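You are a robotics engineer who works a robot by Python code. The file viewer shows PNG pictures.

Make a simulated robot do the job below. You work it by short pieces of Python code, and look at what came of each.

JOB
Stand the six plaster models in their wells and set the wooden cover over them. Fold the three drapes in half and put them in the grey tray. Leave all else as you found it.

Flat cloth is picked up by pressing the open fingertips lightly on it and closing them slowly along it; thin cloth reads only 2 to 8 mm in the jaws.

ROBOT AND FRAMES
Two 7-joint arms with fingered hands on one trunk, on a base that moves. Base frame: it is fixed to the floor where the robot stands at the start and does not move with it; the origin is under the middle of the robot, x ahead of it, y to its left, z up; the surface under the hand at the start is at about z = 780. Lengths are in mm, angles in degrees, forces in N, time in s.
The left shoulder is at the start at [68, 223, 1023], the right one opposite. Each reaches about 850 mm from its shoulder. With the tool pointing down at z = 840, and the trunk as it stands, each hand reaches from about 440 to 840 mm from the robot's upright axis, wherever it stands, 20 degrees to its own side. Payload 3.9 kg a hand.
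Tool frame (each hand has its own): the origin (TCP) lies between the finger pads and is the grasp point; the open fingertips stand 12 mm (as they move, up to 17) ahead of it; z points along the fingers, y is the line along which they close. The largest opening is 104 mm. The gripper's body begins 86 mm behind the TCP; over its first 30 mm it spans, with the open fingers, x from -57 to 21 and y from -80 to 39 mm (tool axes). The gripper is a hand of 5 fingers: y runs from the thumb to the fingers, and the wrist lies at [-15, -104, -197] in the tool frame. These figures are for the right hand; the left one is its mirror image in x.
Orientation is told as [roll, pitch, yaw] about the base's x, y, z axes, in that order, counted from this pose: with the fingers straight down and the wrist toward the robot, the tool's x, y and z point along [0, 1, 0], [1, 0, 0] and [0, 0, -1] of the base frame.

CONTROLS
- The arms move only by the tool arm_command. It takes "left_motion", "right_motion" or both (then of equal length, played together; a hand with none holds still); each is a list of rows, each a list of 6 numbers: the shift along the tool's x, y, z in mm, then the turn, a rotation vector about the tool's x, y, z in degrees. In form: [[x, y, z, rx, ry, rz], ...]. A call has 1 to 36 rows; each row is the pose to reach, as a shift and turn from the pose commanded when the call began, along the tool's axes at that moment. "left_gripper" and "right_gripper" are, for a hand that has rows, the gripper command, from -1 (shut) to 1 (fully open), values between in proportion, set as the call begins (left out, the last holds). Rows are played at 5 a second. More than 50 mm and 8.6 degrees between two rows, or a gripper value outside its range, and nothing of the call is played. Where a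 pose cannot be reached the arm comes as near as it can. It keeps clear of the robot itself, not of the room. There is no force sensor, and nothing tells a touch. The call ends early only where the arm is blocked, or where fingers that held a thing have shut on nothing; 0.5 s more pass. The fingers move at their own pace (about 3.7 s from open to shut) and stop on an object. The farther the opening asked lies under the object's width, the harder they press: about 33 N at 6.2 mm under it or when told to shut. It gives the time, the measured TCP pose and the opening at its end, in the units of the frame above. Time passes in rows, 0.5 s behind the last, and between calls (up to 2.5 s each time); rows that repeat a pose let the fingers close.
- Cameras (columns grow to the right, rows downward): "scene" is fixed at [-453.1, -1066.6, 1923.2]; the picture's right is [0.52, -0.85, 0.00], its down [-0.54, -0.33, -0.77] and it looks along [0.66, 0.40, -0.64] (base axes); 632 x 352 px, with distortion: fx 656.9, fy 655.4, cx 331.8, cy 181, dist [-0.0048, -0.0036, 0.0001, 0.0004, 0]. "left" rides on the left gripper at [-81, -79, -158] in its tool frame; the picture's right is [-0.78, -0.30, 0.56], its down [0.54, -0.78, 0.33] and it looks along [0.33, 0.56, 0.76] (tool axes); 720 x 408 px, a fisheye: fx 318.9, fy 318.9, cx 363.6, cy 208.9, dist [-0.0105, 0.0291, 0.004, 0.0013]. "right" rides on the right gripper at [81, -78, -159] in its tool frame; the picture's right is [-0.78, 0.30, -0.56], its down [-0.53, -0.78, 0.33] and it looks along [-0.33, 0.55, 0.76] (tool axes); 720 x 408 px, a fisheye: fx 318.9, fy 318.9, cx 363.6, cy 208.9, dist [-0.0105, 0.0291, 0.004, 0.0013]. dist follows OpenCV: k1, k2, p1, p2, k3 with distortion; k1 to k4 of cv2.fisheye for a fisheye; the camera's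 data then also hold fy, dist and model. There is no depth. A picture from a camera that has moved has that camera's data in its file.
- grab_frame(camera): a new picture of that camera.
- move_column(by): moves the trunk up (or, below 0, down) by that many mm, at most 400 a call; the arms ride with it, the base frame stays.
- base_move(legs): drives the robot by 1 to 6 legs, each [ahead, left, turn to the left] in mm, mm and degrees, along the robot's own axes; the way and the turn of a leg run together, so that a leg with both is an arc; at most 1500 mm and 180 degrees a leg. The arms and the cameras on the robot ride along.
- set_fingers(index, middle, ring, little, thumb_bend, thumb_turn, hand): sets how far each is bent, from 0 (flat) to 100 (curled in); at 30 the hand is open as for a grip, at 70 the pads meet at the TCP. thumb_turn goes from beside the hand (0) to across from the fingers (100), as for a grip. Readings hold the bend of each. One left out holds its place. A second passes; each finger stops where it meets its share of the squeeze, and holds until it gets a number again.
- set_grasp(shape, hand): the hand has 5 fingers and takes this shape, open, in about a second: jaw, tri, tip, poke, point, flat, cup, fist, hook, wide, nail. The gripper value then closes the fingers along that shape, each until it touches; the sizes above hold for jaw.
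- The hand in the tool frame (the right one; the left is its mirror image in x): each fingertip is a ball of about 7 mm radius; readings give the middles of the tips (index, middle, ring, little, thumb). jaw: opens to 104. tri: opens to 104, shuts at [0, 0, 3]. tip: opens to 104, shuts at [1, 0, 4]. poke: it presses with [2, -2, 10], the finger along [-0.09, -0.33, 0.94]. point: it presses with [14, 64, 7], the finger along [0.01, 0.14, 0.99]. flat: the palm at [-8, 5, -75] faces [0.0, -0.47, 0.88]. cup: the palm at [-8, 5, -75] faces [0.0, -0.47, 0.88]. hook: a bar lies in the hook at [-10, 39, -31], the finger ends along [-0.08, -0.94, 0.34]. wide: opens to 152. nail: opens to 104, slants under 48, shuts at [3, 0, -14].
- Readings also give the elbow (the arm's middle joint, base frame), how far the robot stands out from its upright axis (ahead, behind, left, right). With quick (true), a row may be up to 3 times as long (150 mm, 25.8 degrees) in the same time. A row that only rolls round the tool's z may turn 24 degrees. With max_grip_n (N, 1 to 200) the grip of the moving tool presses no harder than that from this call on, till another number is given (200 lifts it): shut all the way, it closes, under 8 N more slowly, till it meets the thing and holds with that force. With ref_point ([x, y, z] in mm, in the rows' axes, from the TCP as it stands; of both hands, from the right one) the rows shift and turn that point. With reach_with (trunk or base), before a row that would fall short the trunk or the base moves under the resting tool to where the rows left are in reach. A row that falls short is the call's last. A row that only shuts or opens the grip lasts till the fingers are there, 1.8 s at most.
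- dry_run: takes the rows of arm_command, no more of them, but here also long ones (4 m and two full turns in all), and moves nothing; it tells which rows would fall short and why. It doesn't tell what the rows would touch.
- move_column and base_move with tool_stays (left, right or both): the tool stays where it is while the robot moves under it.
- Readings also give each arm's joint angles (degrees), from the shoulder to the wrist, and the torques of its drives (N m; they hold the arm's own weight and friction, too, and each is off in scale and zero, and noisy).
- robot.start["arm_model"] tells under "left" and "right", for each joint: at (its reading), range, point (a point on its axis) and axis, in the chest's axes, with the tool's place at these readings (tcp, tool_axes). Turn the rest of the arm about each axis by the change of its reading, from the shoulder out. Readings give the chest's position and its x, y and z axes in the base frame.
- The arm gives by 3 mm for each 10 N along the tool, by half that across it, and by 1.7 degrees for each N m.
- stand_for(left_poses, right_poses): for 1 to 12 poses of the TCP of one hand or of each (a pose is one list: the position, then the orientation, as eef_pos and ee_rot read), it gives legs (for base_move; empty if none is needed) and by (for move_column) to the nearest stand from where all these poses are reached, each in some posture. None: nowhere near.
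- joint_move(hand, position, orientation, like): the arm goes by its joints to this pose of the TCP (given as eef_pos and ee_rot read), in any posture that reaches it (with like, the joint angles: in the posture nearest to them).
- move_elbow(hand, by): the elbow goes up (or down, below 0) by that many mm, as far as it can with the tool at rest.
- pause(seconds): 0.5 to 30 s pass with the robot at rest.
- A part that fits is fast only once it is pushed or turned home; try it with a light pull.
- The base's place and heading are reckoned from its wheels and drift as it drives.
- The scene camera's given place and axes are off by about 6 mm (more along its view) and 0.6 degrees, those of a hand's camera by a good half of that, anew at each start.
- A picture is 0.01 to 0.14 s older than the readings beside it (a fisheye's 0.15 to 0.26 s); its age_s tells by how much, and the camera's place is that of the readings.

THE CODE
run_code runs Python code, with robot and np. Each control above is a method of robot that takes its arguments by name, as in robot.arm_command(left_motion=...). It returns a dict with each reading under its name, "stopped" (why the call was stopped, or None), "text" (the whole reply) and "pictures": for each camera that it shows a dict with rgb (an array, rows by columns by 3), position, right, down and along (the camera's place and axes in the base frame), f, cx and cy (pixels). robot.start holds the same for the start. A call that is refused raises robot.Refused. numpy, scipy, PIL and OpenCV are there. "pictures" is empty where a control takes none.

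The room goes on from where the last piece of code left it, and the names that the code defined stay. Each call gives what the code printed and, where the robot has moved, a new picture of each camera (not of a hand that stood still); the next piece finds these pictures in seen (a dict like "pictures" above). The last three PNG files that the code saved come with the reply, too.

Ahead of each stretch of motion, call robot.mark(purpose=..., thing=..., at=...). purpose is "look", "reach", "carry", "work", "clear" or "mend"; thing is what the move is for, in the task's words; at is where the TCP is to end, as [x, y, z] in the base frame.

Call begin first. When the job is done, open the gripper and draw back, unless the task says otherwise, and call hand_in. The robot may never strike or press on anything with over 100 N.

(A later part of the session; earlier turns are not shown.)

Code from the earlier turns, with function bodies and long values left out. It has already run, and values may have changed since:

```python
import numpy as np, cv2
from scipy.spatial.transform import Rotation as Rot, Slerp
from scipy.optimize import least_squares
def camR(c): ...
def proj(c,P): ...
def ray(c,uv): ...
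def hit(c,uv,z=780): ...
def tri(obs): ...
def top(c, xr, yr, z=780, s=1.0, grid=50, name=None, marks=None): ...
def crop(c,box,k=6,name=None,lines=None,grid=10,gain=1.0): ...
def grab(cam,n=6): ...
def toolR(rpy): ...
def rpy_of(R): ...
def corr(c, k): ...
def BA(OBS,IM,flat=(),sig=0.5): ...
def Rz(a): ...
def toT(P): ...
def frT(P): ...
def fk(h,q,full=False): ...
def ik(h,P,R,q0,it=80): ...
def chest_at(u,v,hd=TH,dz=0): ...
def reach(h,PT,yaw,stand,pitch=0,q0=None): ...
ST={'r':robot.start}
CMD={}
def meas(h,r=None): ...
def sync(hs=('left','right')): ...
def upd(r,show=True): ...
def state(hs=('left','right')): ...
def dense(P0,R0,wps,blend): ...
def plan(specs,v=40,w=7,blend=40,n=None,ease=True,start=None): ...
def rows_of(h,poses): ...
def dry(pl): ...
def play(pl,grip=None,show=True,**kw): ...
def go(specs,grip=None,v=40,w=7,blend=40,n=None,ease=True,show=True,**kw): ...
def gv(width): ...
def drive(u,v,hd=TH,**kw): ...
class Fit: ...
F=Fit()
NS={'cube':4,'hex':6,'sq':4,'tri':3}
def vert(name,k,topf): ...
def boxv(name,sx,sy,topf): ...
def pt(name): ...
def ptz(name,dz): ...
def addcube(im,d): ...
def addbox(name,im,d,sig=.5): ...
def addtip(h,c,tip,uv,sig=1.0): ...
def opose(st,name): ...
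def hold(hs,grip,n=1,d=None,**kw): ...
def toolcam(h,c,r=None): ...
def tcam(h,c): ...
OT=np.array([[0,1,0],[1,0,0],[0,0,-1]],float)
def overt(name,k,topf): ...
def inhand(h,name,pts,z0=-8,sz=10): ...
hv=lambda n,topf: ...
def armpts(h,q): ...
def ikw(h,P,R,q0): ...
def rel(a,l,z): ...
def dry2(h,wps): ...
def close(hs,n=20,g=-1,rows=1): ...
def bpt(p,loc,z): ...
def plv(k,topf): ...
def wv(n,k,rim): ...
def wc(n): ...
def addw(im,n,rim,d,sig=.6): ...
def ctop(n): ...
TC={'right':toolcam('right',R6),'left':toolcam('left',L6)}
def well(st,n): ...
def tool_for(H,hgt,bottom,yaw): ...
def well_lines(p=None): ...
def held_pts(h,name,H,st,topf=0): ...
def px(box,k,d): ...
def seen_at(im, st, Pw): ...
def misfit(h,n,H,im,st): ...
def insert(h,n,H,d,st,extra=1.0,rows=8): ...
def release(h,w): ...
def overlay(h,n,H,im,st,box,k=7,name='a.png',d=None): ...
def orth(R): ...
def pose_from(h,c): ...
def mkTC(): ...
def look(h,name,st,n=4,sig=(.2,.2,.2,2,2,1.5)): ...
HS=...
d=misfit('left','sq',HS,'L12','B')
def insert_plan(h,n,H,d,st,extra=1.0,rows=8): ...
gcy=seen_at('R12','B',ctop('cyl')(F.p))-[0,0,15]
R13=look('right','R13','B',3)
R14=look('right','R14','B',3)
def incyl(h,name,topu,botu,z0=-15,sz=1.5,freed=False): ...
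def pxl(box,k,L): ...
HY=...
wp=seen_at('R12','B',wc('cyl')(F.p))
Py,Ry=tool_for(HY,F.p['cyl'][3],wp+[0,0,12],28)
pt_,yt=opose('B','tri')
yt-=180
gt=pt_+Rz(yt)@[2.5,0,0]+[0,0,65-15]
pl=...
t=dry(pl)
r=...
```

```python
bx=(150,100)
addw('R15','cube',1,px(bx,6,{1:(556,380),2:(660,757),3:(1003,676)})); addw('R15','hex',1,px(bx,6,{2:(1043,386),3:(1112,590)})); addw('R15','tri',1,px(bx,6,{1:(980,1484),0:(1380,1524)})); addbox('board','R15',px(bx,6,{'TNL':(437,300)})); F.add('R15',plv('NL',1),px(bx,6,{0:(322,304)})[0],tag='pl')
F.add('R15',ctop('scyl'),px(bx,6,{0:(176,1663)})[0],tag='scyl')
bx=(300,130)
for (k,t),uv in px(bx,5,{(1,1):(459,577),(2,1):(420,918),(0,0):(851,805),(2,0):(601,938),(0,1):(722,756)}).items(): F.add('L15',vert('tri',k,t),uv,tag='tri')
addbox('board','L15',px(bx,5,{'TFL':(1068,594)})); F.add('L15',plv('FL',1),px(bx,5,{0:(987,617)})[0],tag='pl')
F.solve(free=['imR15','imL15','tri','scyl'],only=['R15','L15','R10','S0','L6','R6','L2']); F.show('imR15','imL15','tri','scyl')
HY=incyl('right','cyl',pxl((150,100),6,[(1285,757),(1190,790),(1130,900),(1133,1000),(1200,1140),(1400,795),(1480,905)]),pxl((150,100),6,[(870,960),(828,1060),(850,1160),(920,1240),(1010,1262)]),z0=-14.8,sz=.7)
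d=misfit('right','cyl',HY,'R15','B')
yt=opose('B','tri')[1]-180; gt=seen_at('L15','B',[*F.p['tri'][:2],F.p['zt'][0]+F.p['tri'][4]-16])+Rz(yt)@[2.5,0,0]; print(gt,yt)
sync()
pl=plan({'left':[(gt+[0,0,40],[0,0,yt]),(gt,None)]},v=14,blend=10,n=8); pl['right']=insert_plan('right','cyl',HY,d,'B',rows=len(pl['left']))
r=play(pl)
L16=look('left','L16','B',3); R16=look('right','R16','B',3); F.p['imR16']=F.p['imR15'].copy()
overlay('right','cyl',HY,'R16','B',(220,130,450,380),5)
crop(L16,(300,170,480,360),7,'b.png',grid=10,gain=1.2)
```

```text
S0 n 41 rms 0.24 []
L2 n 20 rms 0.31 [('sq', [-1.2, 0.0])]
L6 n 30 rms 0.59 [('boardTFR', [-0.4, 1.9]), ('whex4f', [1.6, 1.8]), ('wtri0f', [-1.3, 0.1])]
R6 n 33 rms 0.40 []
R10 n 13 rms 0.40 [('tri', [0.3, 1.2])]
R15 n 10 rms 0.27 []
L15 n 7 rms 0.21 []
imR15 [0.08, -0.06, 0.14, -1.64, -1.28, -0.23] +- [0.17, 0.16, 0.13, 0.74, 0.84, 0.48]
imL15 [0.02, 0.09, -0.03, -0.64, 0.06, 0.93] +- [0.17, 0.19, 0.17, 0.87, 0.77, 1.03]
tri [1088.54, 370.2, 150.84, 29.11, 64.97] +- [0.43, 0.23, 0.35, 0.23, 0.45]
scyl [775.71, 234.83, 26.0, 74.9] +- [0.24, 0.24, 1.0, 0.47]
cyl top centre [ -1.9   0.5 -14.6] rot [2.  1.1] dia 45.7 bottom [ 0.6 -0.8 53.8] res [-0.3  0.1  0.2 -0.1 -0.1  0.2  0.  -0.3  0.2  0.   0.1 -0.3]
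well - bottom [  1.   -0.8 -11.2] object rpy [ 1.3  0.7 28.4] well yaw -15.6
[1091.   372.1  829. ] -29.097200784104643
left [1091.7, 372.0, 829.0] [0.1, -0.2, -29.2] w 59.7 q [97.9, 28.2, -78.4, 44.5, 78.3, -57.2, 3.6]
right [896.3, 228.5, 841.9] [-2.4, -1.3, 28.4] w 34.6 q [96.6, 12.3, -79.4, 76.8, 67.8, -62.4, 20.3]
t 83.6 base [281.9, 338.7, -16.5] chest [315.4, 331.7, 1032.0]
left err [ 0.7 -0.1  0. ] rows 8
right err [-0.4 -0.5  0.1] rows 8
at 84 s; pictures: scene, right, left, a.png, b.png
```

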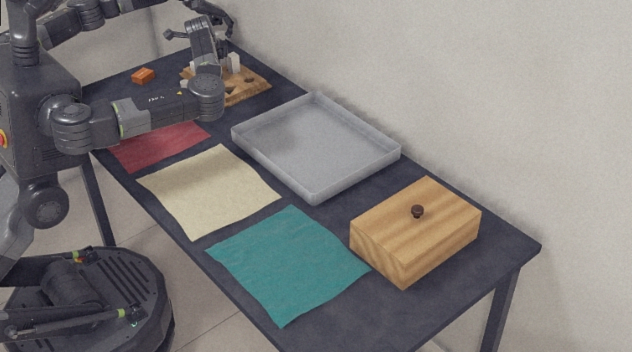

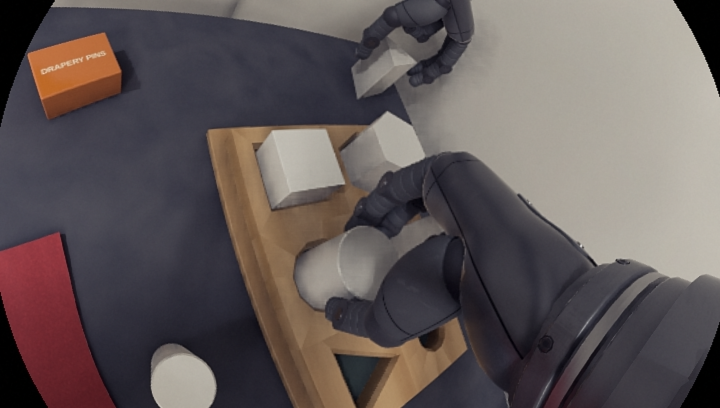

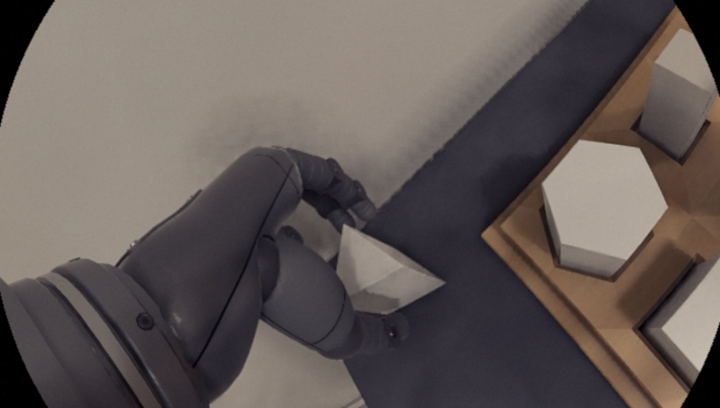

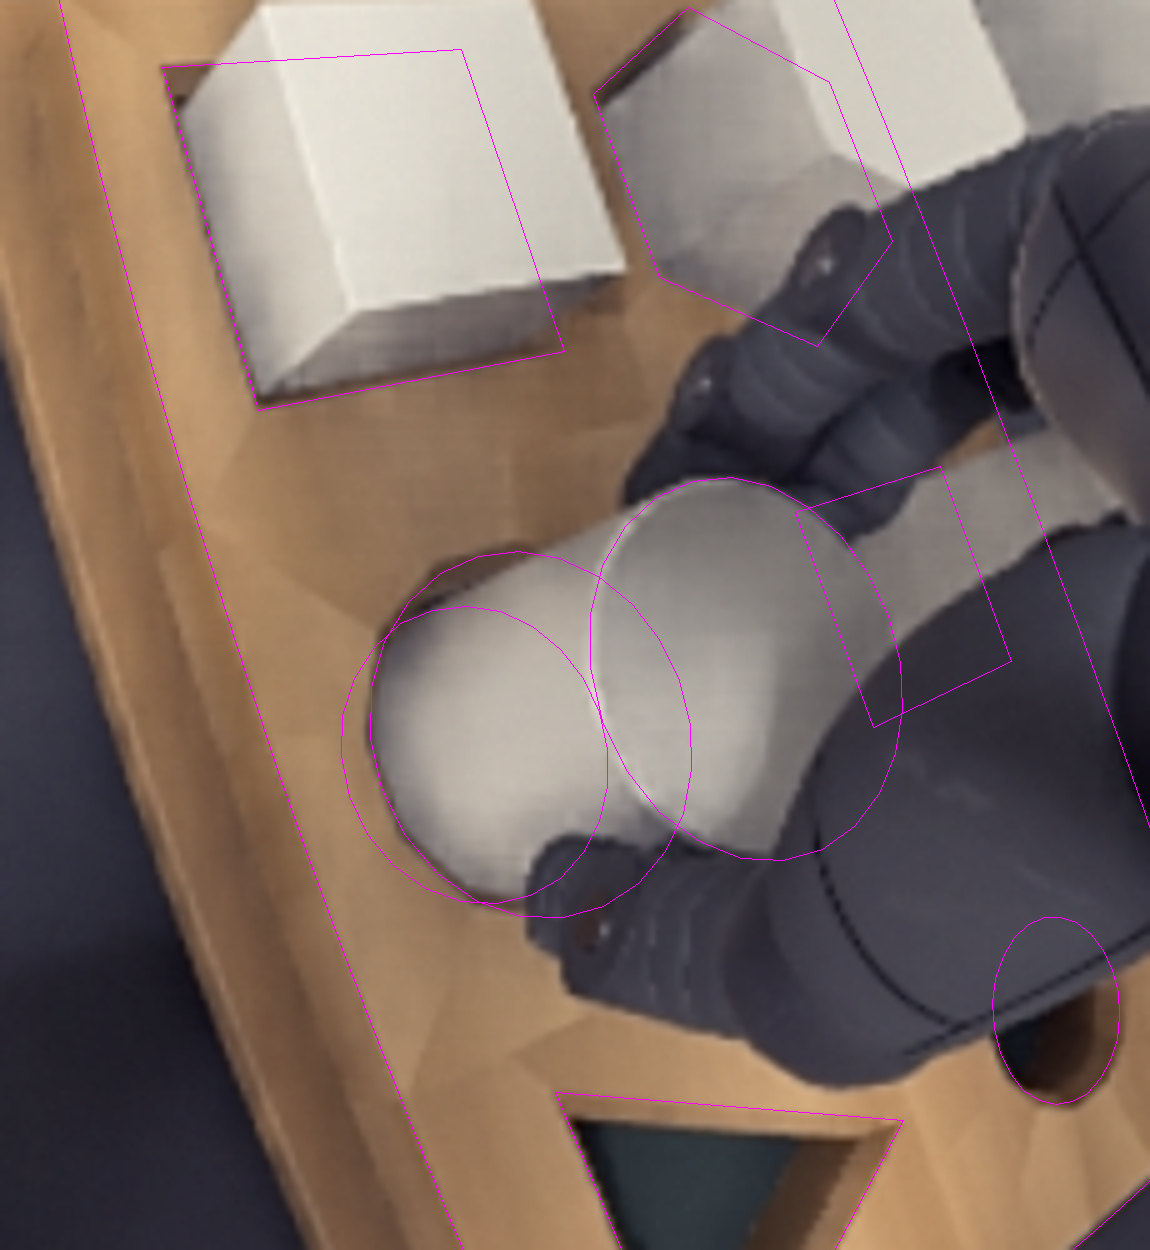

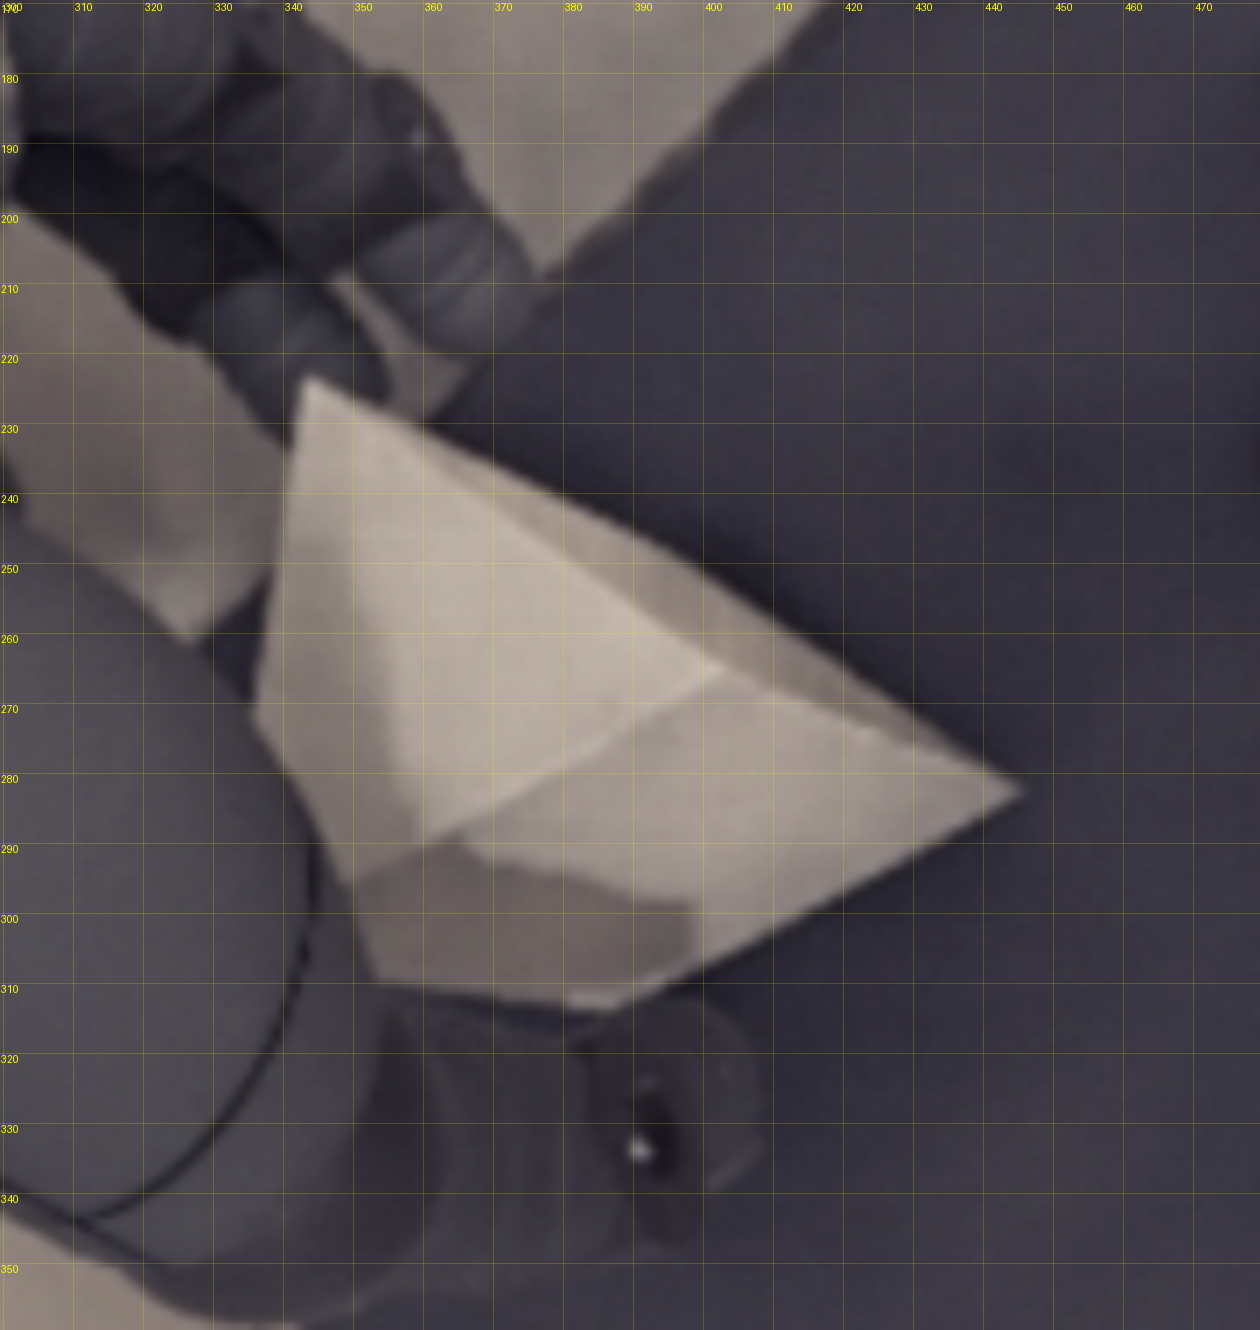

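```python
def overt(name,k,topf):
    n=NS[name]; w,h=F.p[name][3:5]; r=w/2/np.cos(np.pi/n); t=np.radians((180/n if n!=3 else 0)+360*k/n); return np.array([r*np.cos(t),r*np.sin(t),0 if topf else -h])
def kp(box,k,d): return [(a,t,uv) for (a,t),uv in px(box,k,d).items()]
HT=inhand('left','tri',kp((300,170),7,{(0,1):(307,372),(2,1):(724,667),(2,0):(1028,790),(1,0):(615,1012)}),z0=-16,sz=1)
print('apex in tool',HT[0]@overt('tri',0,1)+HT[1],ST['r']['left_fingertips'])
ax=(HT[0]@(overt('tri',0,1)-[0,0,20])+HT[1])[0]; print(ax)
if abs(ax)<1.6:
    robot.mark(purpose='reach',thing='triangular prism (right hand lets go of the thick cylinder)',at=gt.round().tolist())
    r=upd(robot.arm_command(left_motion=[[0]*6],right_motion=[[0]*6],left_gripper=-1,right_gripper=gv(54),max_grip_n=14))
    print(r['left_fingertips'],r['right_fingertips'])
    L17=look('left','L17','B',3); crop(L17,(300,170,480,360),7,'b.png',grid=10,gain=1.2)
```

```text
tri top centre in tool [  0.4  -1.8 -14.3] rot (about fwd,left,up) [-0.3  0.5  0.1] sd [0.3 0.3 0.6 0.2 0.3 0.3] bottom [ 0.1 -2.4 50.6] res [-0.4 -0.3  0.1  0.1  0.2  0.1 -0.   0. ]
apex in tool [  0.5  27.3 -14.1] [[-8.7, 37.9, 4.7], [8.8, 38.5, 3.5], [24.8, -8.5, -56.1], [35.9, -7.5, -61.8], [-0.1, -39.0, 3.6]]
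0.36308317787276173
left [1091.5, 372.1, 829.0] [0.1, -0.1, -29.2] w 25.8 q [97.9, 28.2, -78.4, 44.4, 78.3, -57.2, 3.6]
right [896.7, 228.5, 841.6] [-2.4, -1.3, 28.4] w 54.0 q [96.5, 12.2, -79.4, 76.6, 67.8, -62.4, 20.2]
t 86.2 base [281.9, 338.7, -16.5] chest [315.2, 331.8, 1032.0]
[[-9.5, 15.1, 4.9], [9.0, 19.8, 3.2], [23.6, -7.2, -62.6], [35.4, -7.6, -67.8], [-0.1, -24.8, 3.0]] [[8.8, 33.3, 4.2], [-8.7, 34.5, 3.7], [-24.5, -6.9, -56.0], [-37.1, -7.9, -62.2], [-0.3, -34.9, 3.4]]
at 86 s; pictures: scene, right, left, b.png
```

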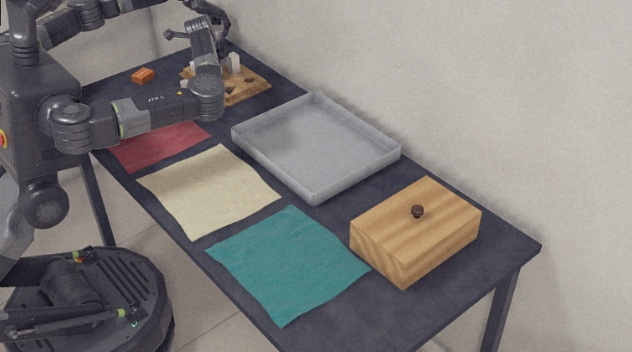

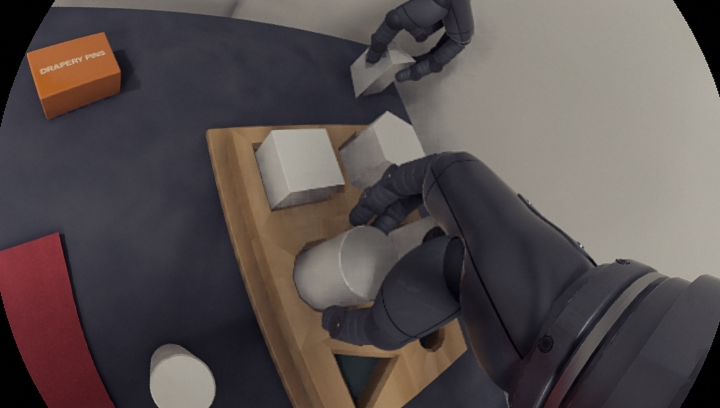

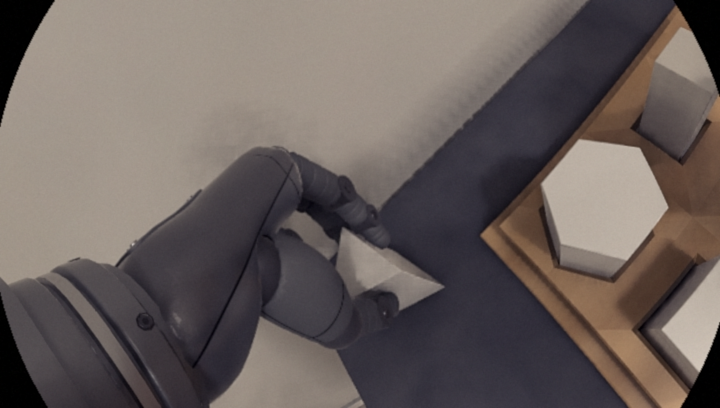

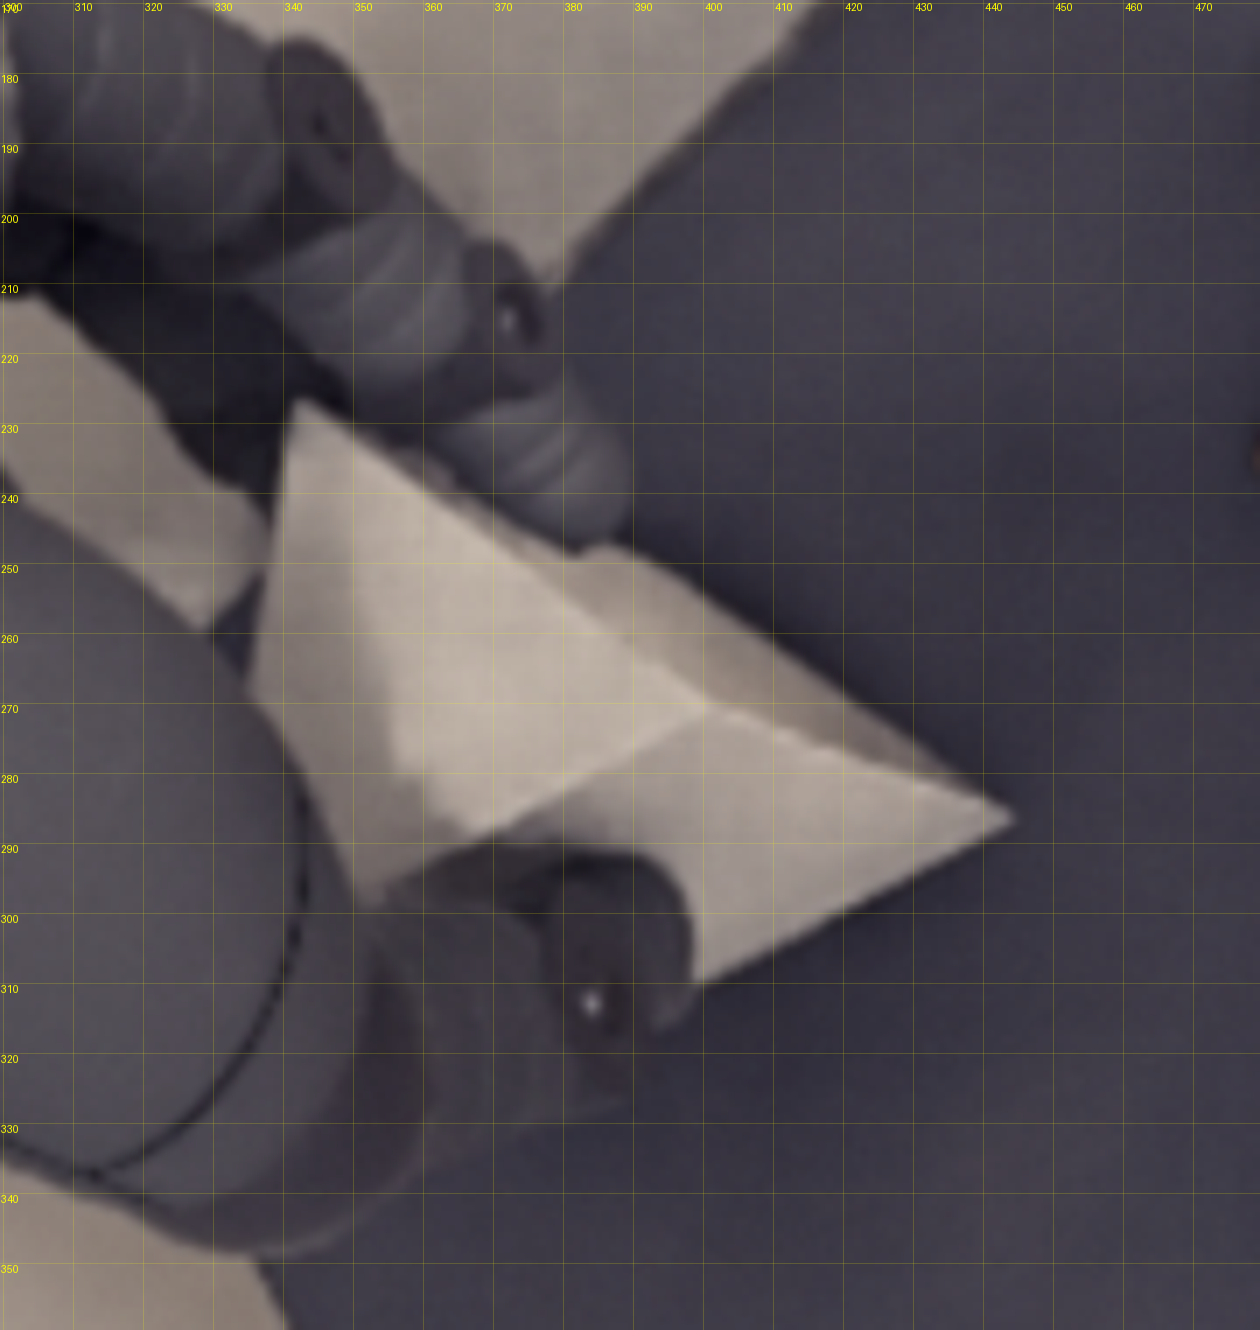

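```python
sync()
psc=seen_at('R15','B',ctop('scyl')(F.p)); print(psc)
pl=plan({'left':[(CMD['left'][0]+[0,0,70],None),(CMD['left'][0]+[-45,0,115],None)],'right':[(CMD['right'][0]+[0,0,70],None),(psc+[0,0,58],[0,0,28]),(psc+[0,0,35],[0,0,28])]},v=26,blend=25)
t=dry(pl); print(len(pl['left']),t)
if t.startswith('every'):
    robot.mark(purpose='reach',thing='thin cylinder (left hand lifts the triangular prism)',at=(psc-[0,0,15]).round().tolist())
    r=play(pl,{'right':gv(50)})
    L18=look('left','L18','B'); R18=look('right','R18','B')
    circ=lambda c,r:[np.array(c)+r*np.array([np.cos(t),np.sin(t),0]) for t in np.linspace(0,2*np.pi,30)]
    crop(corr(R18,F.p['calright']),(260,200,400,340),8,'a.png',lines=[circ(psc,13),circ(psc-[0,0,75],13)],grid=10)
    crop(L18,(300,170,480,360),7,'b.png',grid=10,gain=1.2)
```

```text
[778.  236.9 854.9]
10 every row is in reach
left fingertips at the last pose, as now bent (base frame): [[1054.0, 356.0, 940.0], [1068.0, 370.0, 941.0], [1051.0, 397.0, 1006.0], [1057.0, 407.0, 1011.0], [1024.0, 384.0, 941.0]]
right fingertips at the last pose, as now bent (base frame): [[804.0, 261.0, 886.0], [812.0, 245.0, 886.0], [783.0, 212.0, 946.0], [788.0, 201.0, 952.0], [747.0, 221.0, 887.0]]
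left [1045.6, 372.3, 944.6] [0.1, -0.2, -29.1] w 25.8 q [109.1, 34.7, -80.0, 59.9, 79.6, -69.0, 13.4]
right [777.1, 236.9, 890.2] [-0.1, 0.3, 27.8] w 49.4 q [100.7, 22.7, -77.2, 105.1, 69.6, -73.1, 39.1]
t 89.0 base [281.9, 338.7, -16.5] chest [314.5, 331.8, 1032.5]
left err [-0.6  0.3  0.6] rows 10
right err [-0.9  0.   0.3] rows 10
at 89 s; pictures: scene, right, left, a.png, b.png
```

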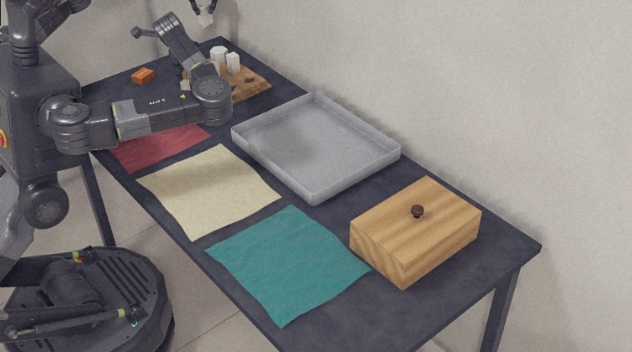

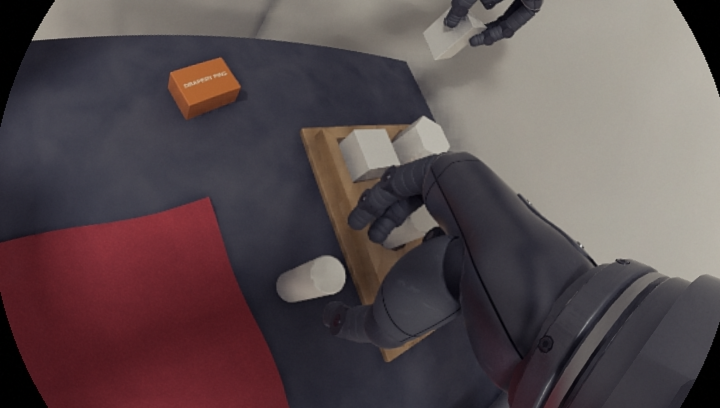

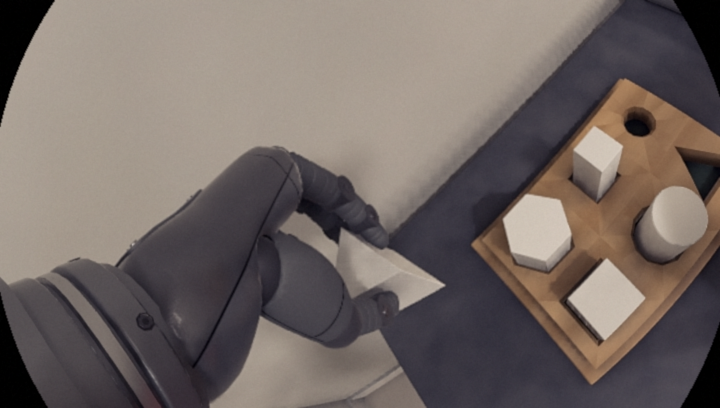

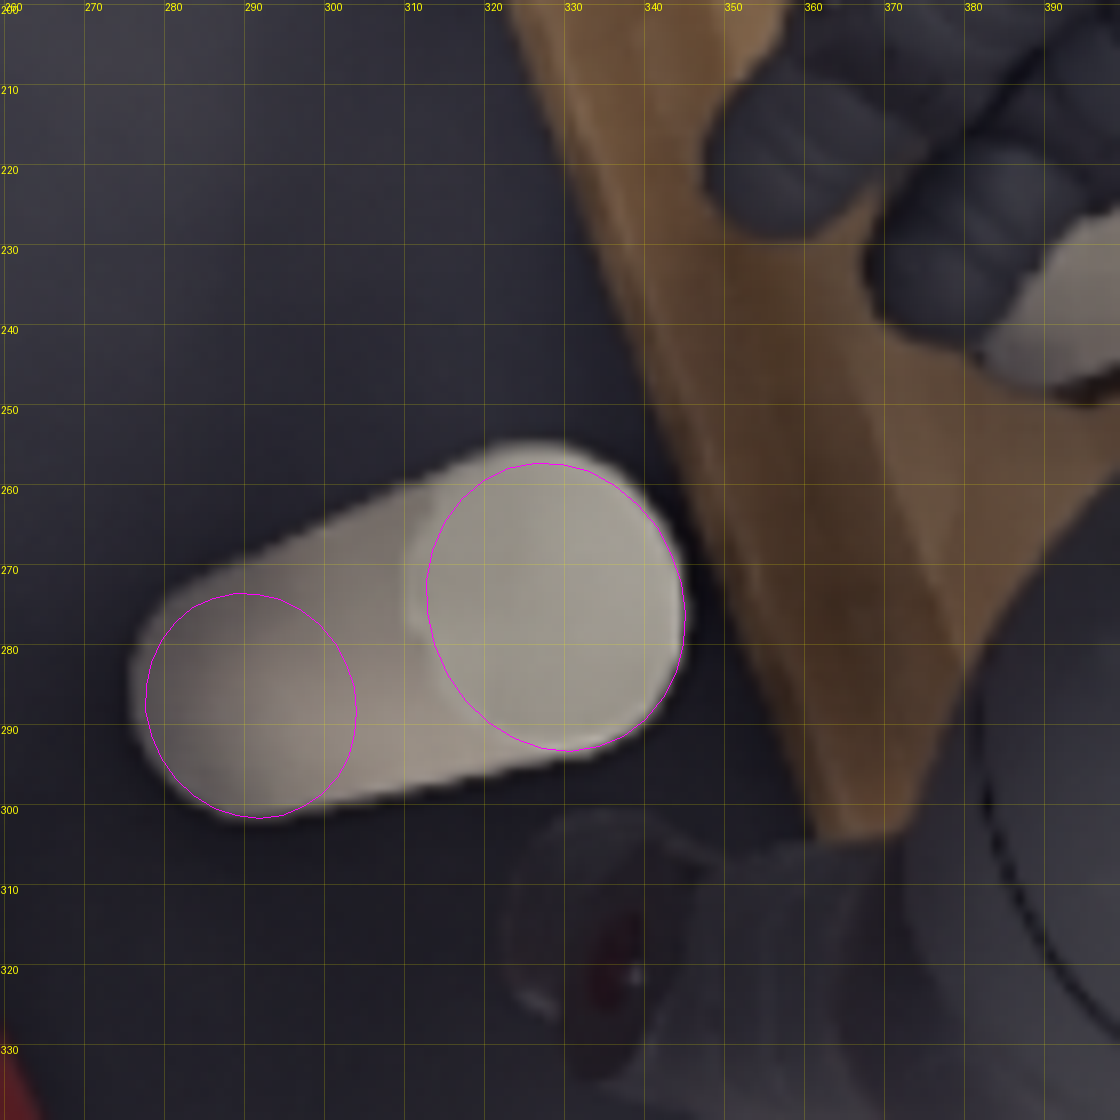

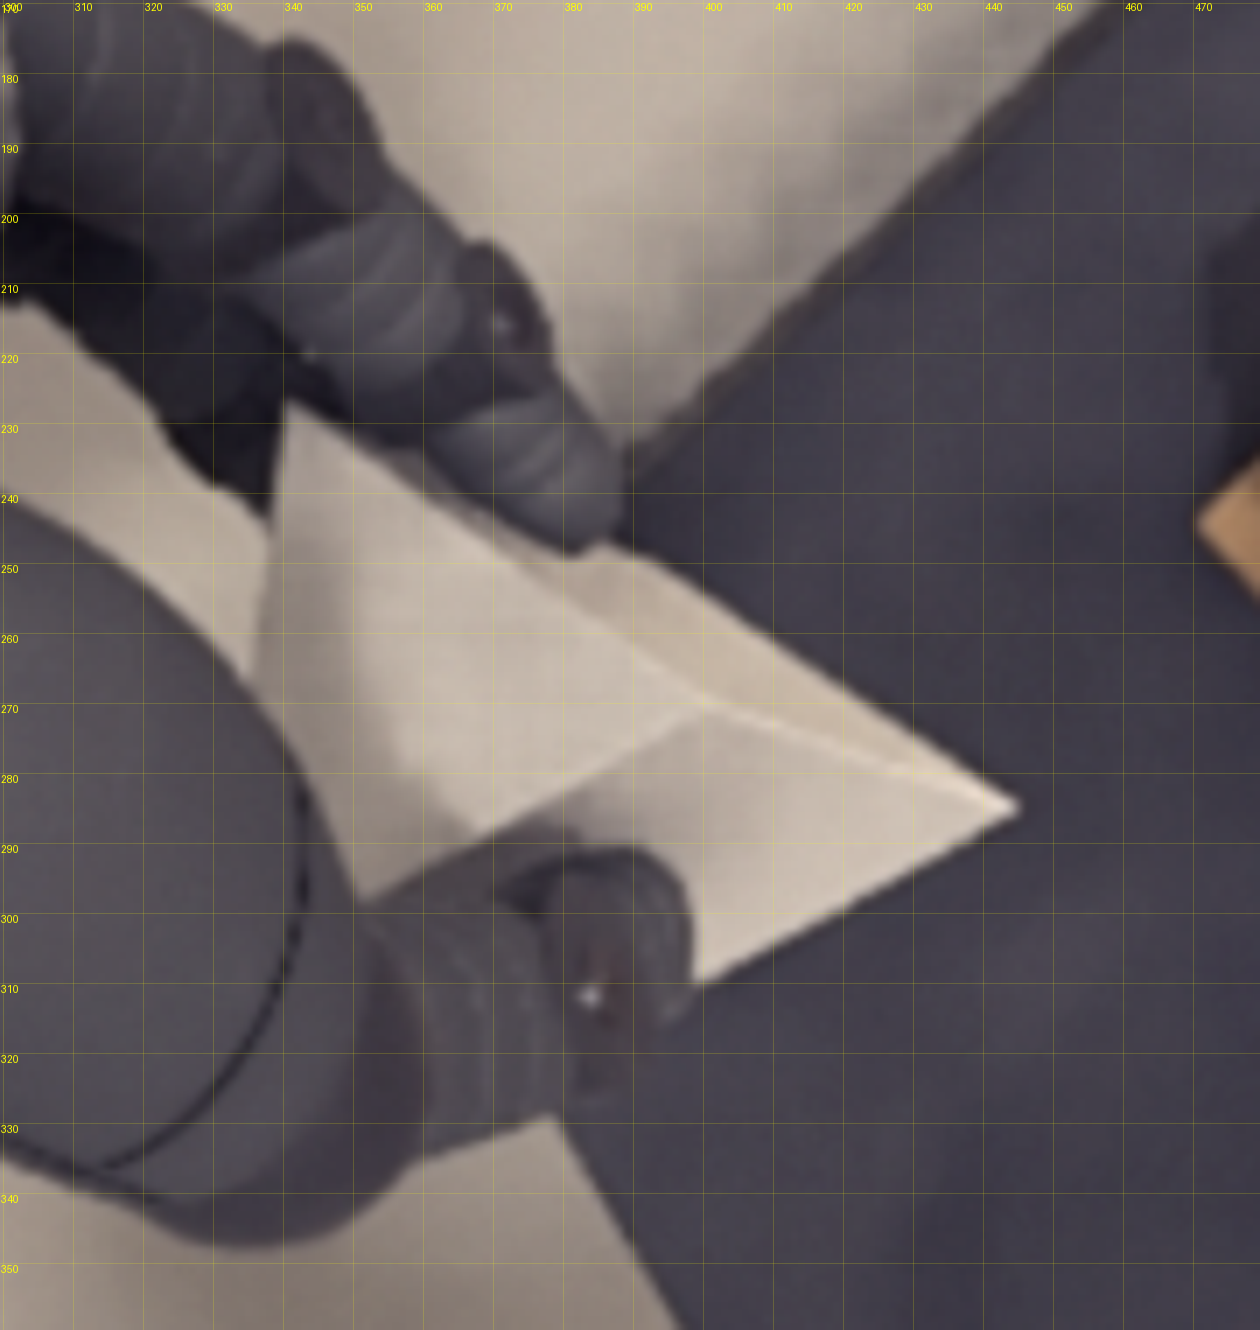

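```python
HZ=incyl('right','scyl',pxl((260,200),8,[(535,439),(620,470),(675,540),(690,615),(660,705),(600,752),(407,590),(440,495)]),pxl((260,200),8,[(165,600),(128,685),(150,765),(200,812),(255,824)]),z0=35.3,sz=.7,freed=True)
sync(); P,R=meas('right'); gz=P+R@HZ[1]-[0,0,15]; print(gz)
r=go({'right':[(gz+[0,0,30],[0,0,28]),(gz,None)]},v=16,blend=8)
r=close(['right'],14)
HT=inhand('left','tri',kp((300,170),7,{(0,1):(288,395),(2,1):(708,705),(2,0):(1024,806),(0,0):(640,553)}),z0=-14.5,sz=.7)
R19=look('right','R19','B',3); crop(R19,(270,200,410,340),8,'a.png',grid=10,gain=1.2)
```

```text
scyl top centre [-0.   1.3 35.3] rot [0.4 0. ] dia 28.4 bottom [  0.4   1.3 110.2] res [ 0.2  0.  -0.  -0.1 -0.2  0.1  0.1 -0.4  0.2 -0.1 -0.1  0.1  0.2]
[778.  237.8 839.9]
right [779.2, 237.7, 839.9] [0.0, -0.1, 27.8] w 49.4 q [96.2, 23.3, -80.9, 106.1, 63.6, -68.7, 40.5]
t 90.4 base [281.9, 338.7, -16.5] chest [314.9, 331.6, 1031.6]
right err [ 1.2 -0.1  0. ] rows 6
right [779.2, 238.0, 840.1] [0.0, -0.1, 27.8] w 18.2 q [96.2, 23.3, -80.9, 106.1, 63.6, -68.7, 40.5]
t 92.4 base [281.9, 338.7, -16.5] chest [314.9, 331.7, 1031.7]
right tips [[9.3, 15.4, 4.5], [-8.7, 14.1, 3.7], [-0.4, -19.3, 3.5]]
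tri top centre in tool [  2.2  -4.  -15.3] rot (about fwd,left,up) [-0.3 -1.2 -0.1] sd [0.3 0.3 0.5 0.2 0.2 0.3] bottom [ 1.8 -2.7 49.7] res [-0.6  0.   0.6  0.1 -1.4 -0.5  1.5  0.5]
at 92 s; pictures: scene, right, a.png
```

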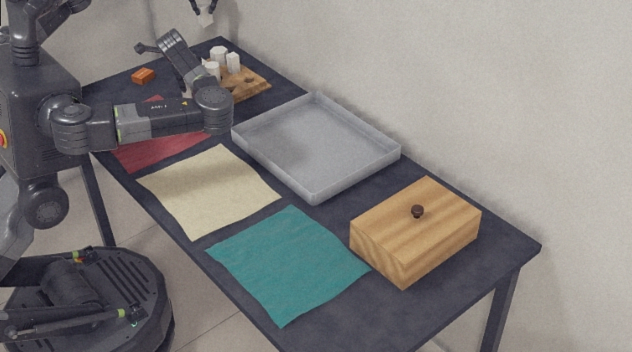

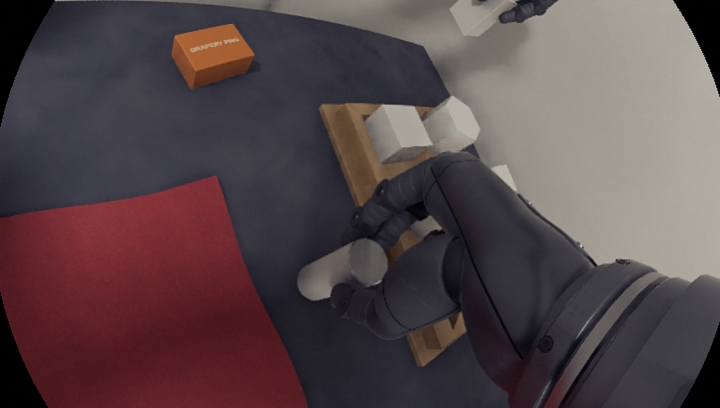

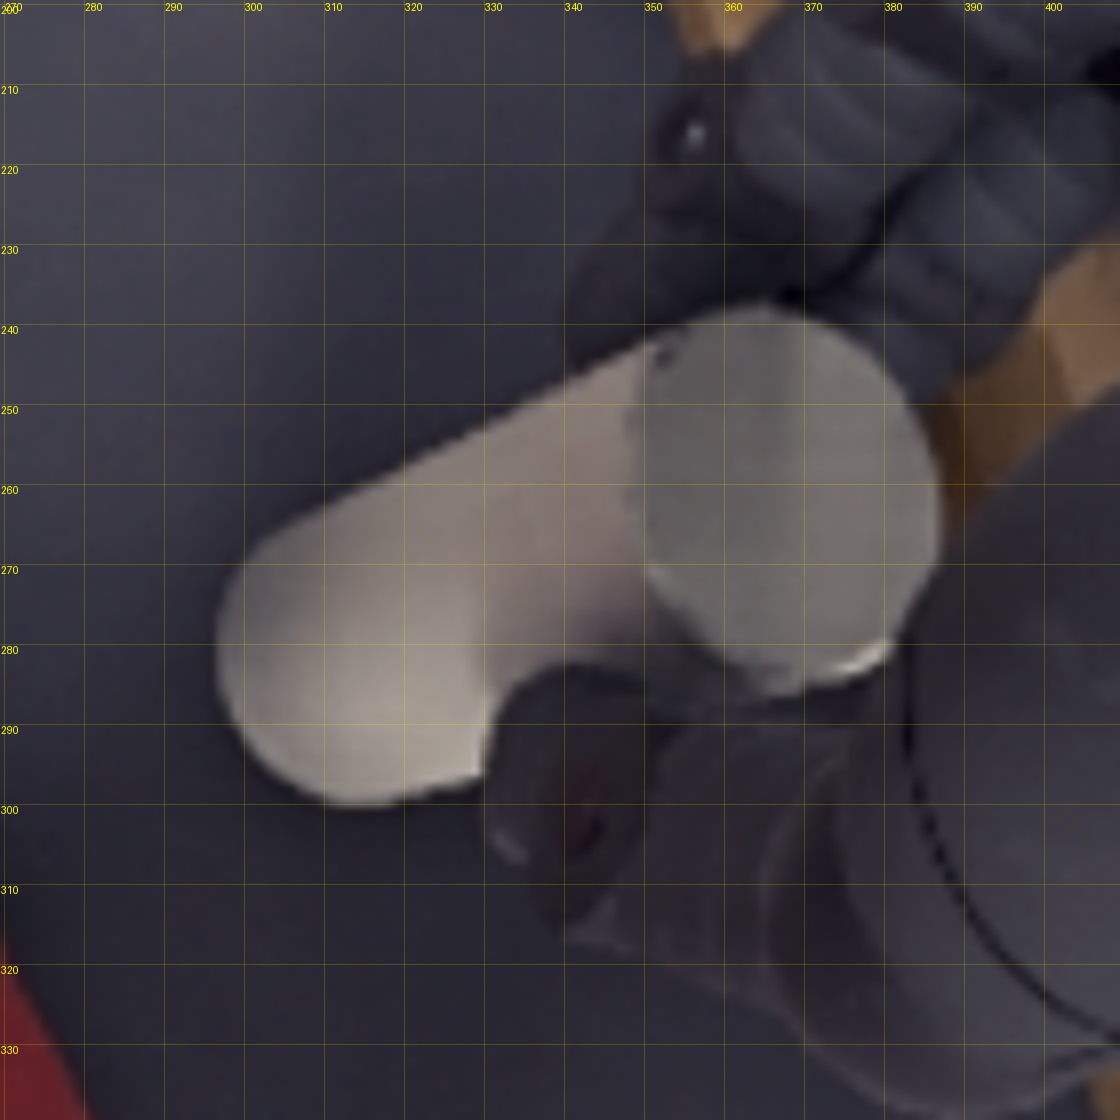

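```python
HT=inhand('left','tri',kp((300,170),7,{(0,1):(288,395),(2,1):(708,705),(2,0):(1024,806)})+[(0,0,(390.3,248.3))],z0=-14.5,sz=.7)
sync()
wp=seen_at('L12','B',wc('tri')(F.p)); wy=well('B','tri')[1]; Pt,Rt=tool_for(HT,F.p['tri'][4],wp+[0,0,12],wy); print(Pt,rpy_of(Rt))
a=plan({'right':[(CMD['right'][0]+[0,0,80],None),(rel(660,-245,925),[0,0,28])]},v=40,blend=40)['right']
b=plan({'left':[(Pt+[25,25,75],Rt),(Pt+[0,0,45],Rt),(Pt,Rt)]},v=24,blend=25,n=len(a)+4)['left']
pl={'right':a+[a[-1]]*(len(b)-len(a)),'left':b}
t=dry(pl); print(len(a),len(b),t)
if t.startswith('every'):
    robot.mark(purpose='carry',thing='triangular prism into its well',at=(Pt-[0,0,30]).round().tolist())
    r=play(pl)
    L20=look('left','L20','B'); R20=look('right','R20','B')
    overlay('left','tri',HT,'L20','B',(290,110,570,390),6,d=[0,0,-12])
    crop(F.cam('R20'),(20,0,420,340),4,'b.png',lines=well_lines(),grid=0,gain=1.2)
```

```text
tri top centre in tool [  2.2  -4.1 -15.3] rot (about fwd,left,up) [-0.2 -1.3 -0.1] sd [0.3 0.3 0.5 0.2 0.2 0.3] bottom [ 1.9 -2.6 49.6] res [-0.7 -0.   0.7  0.1 -1.7 -0.6  1.8  0.6]
[878.3 148.7 867.8] [  0.2   1.3 -15.6]
12 16 every row is in reach
left fingertips at the last pose, as now bent (base frame): [[891.0, 136.0, 862.0], [901.0, 153.0, 863.0], [882.0, 174.0, 933.0], [885.0, 185.0, 937.0], [856.0, 156.0, 864.0]]
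right fingertips at the last pose, as now bent (base frame): [[856.0, -68.0, 920.0], [862.0, -85.0, 920.0], [851.0, -108.0, 985.0], [856.0, -119.0, 990.0], [828.0, -93.0, 921.0]]
right [845.8, -83.4, 924.5] [-0.1, -0.2, 28.3] w 17.9 q [100.1, 41.9, -67.3, 68.3, 93.0, -74.5, -20.1]
left [879.1, 148.9, 866.4] [0.1, 1.3, -15.6] w 25.8 q [107.1, 12.6, -90.1, 80.7, 61.2, -79.7, 71.8]
t 96.8 base [281.9, 338.7, -16.5] chest [314.2, 329.7, 1032.3]
right err [ 0.7  0.3 -0.5] rows 16
left err [ 0.8  0.2 -1.4] rows 16
at 97 s; pictures: scene, right, left, a.png, b.png
```

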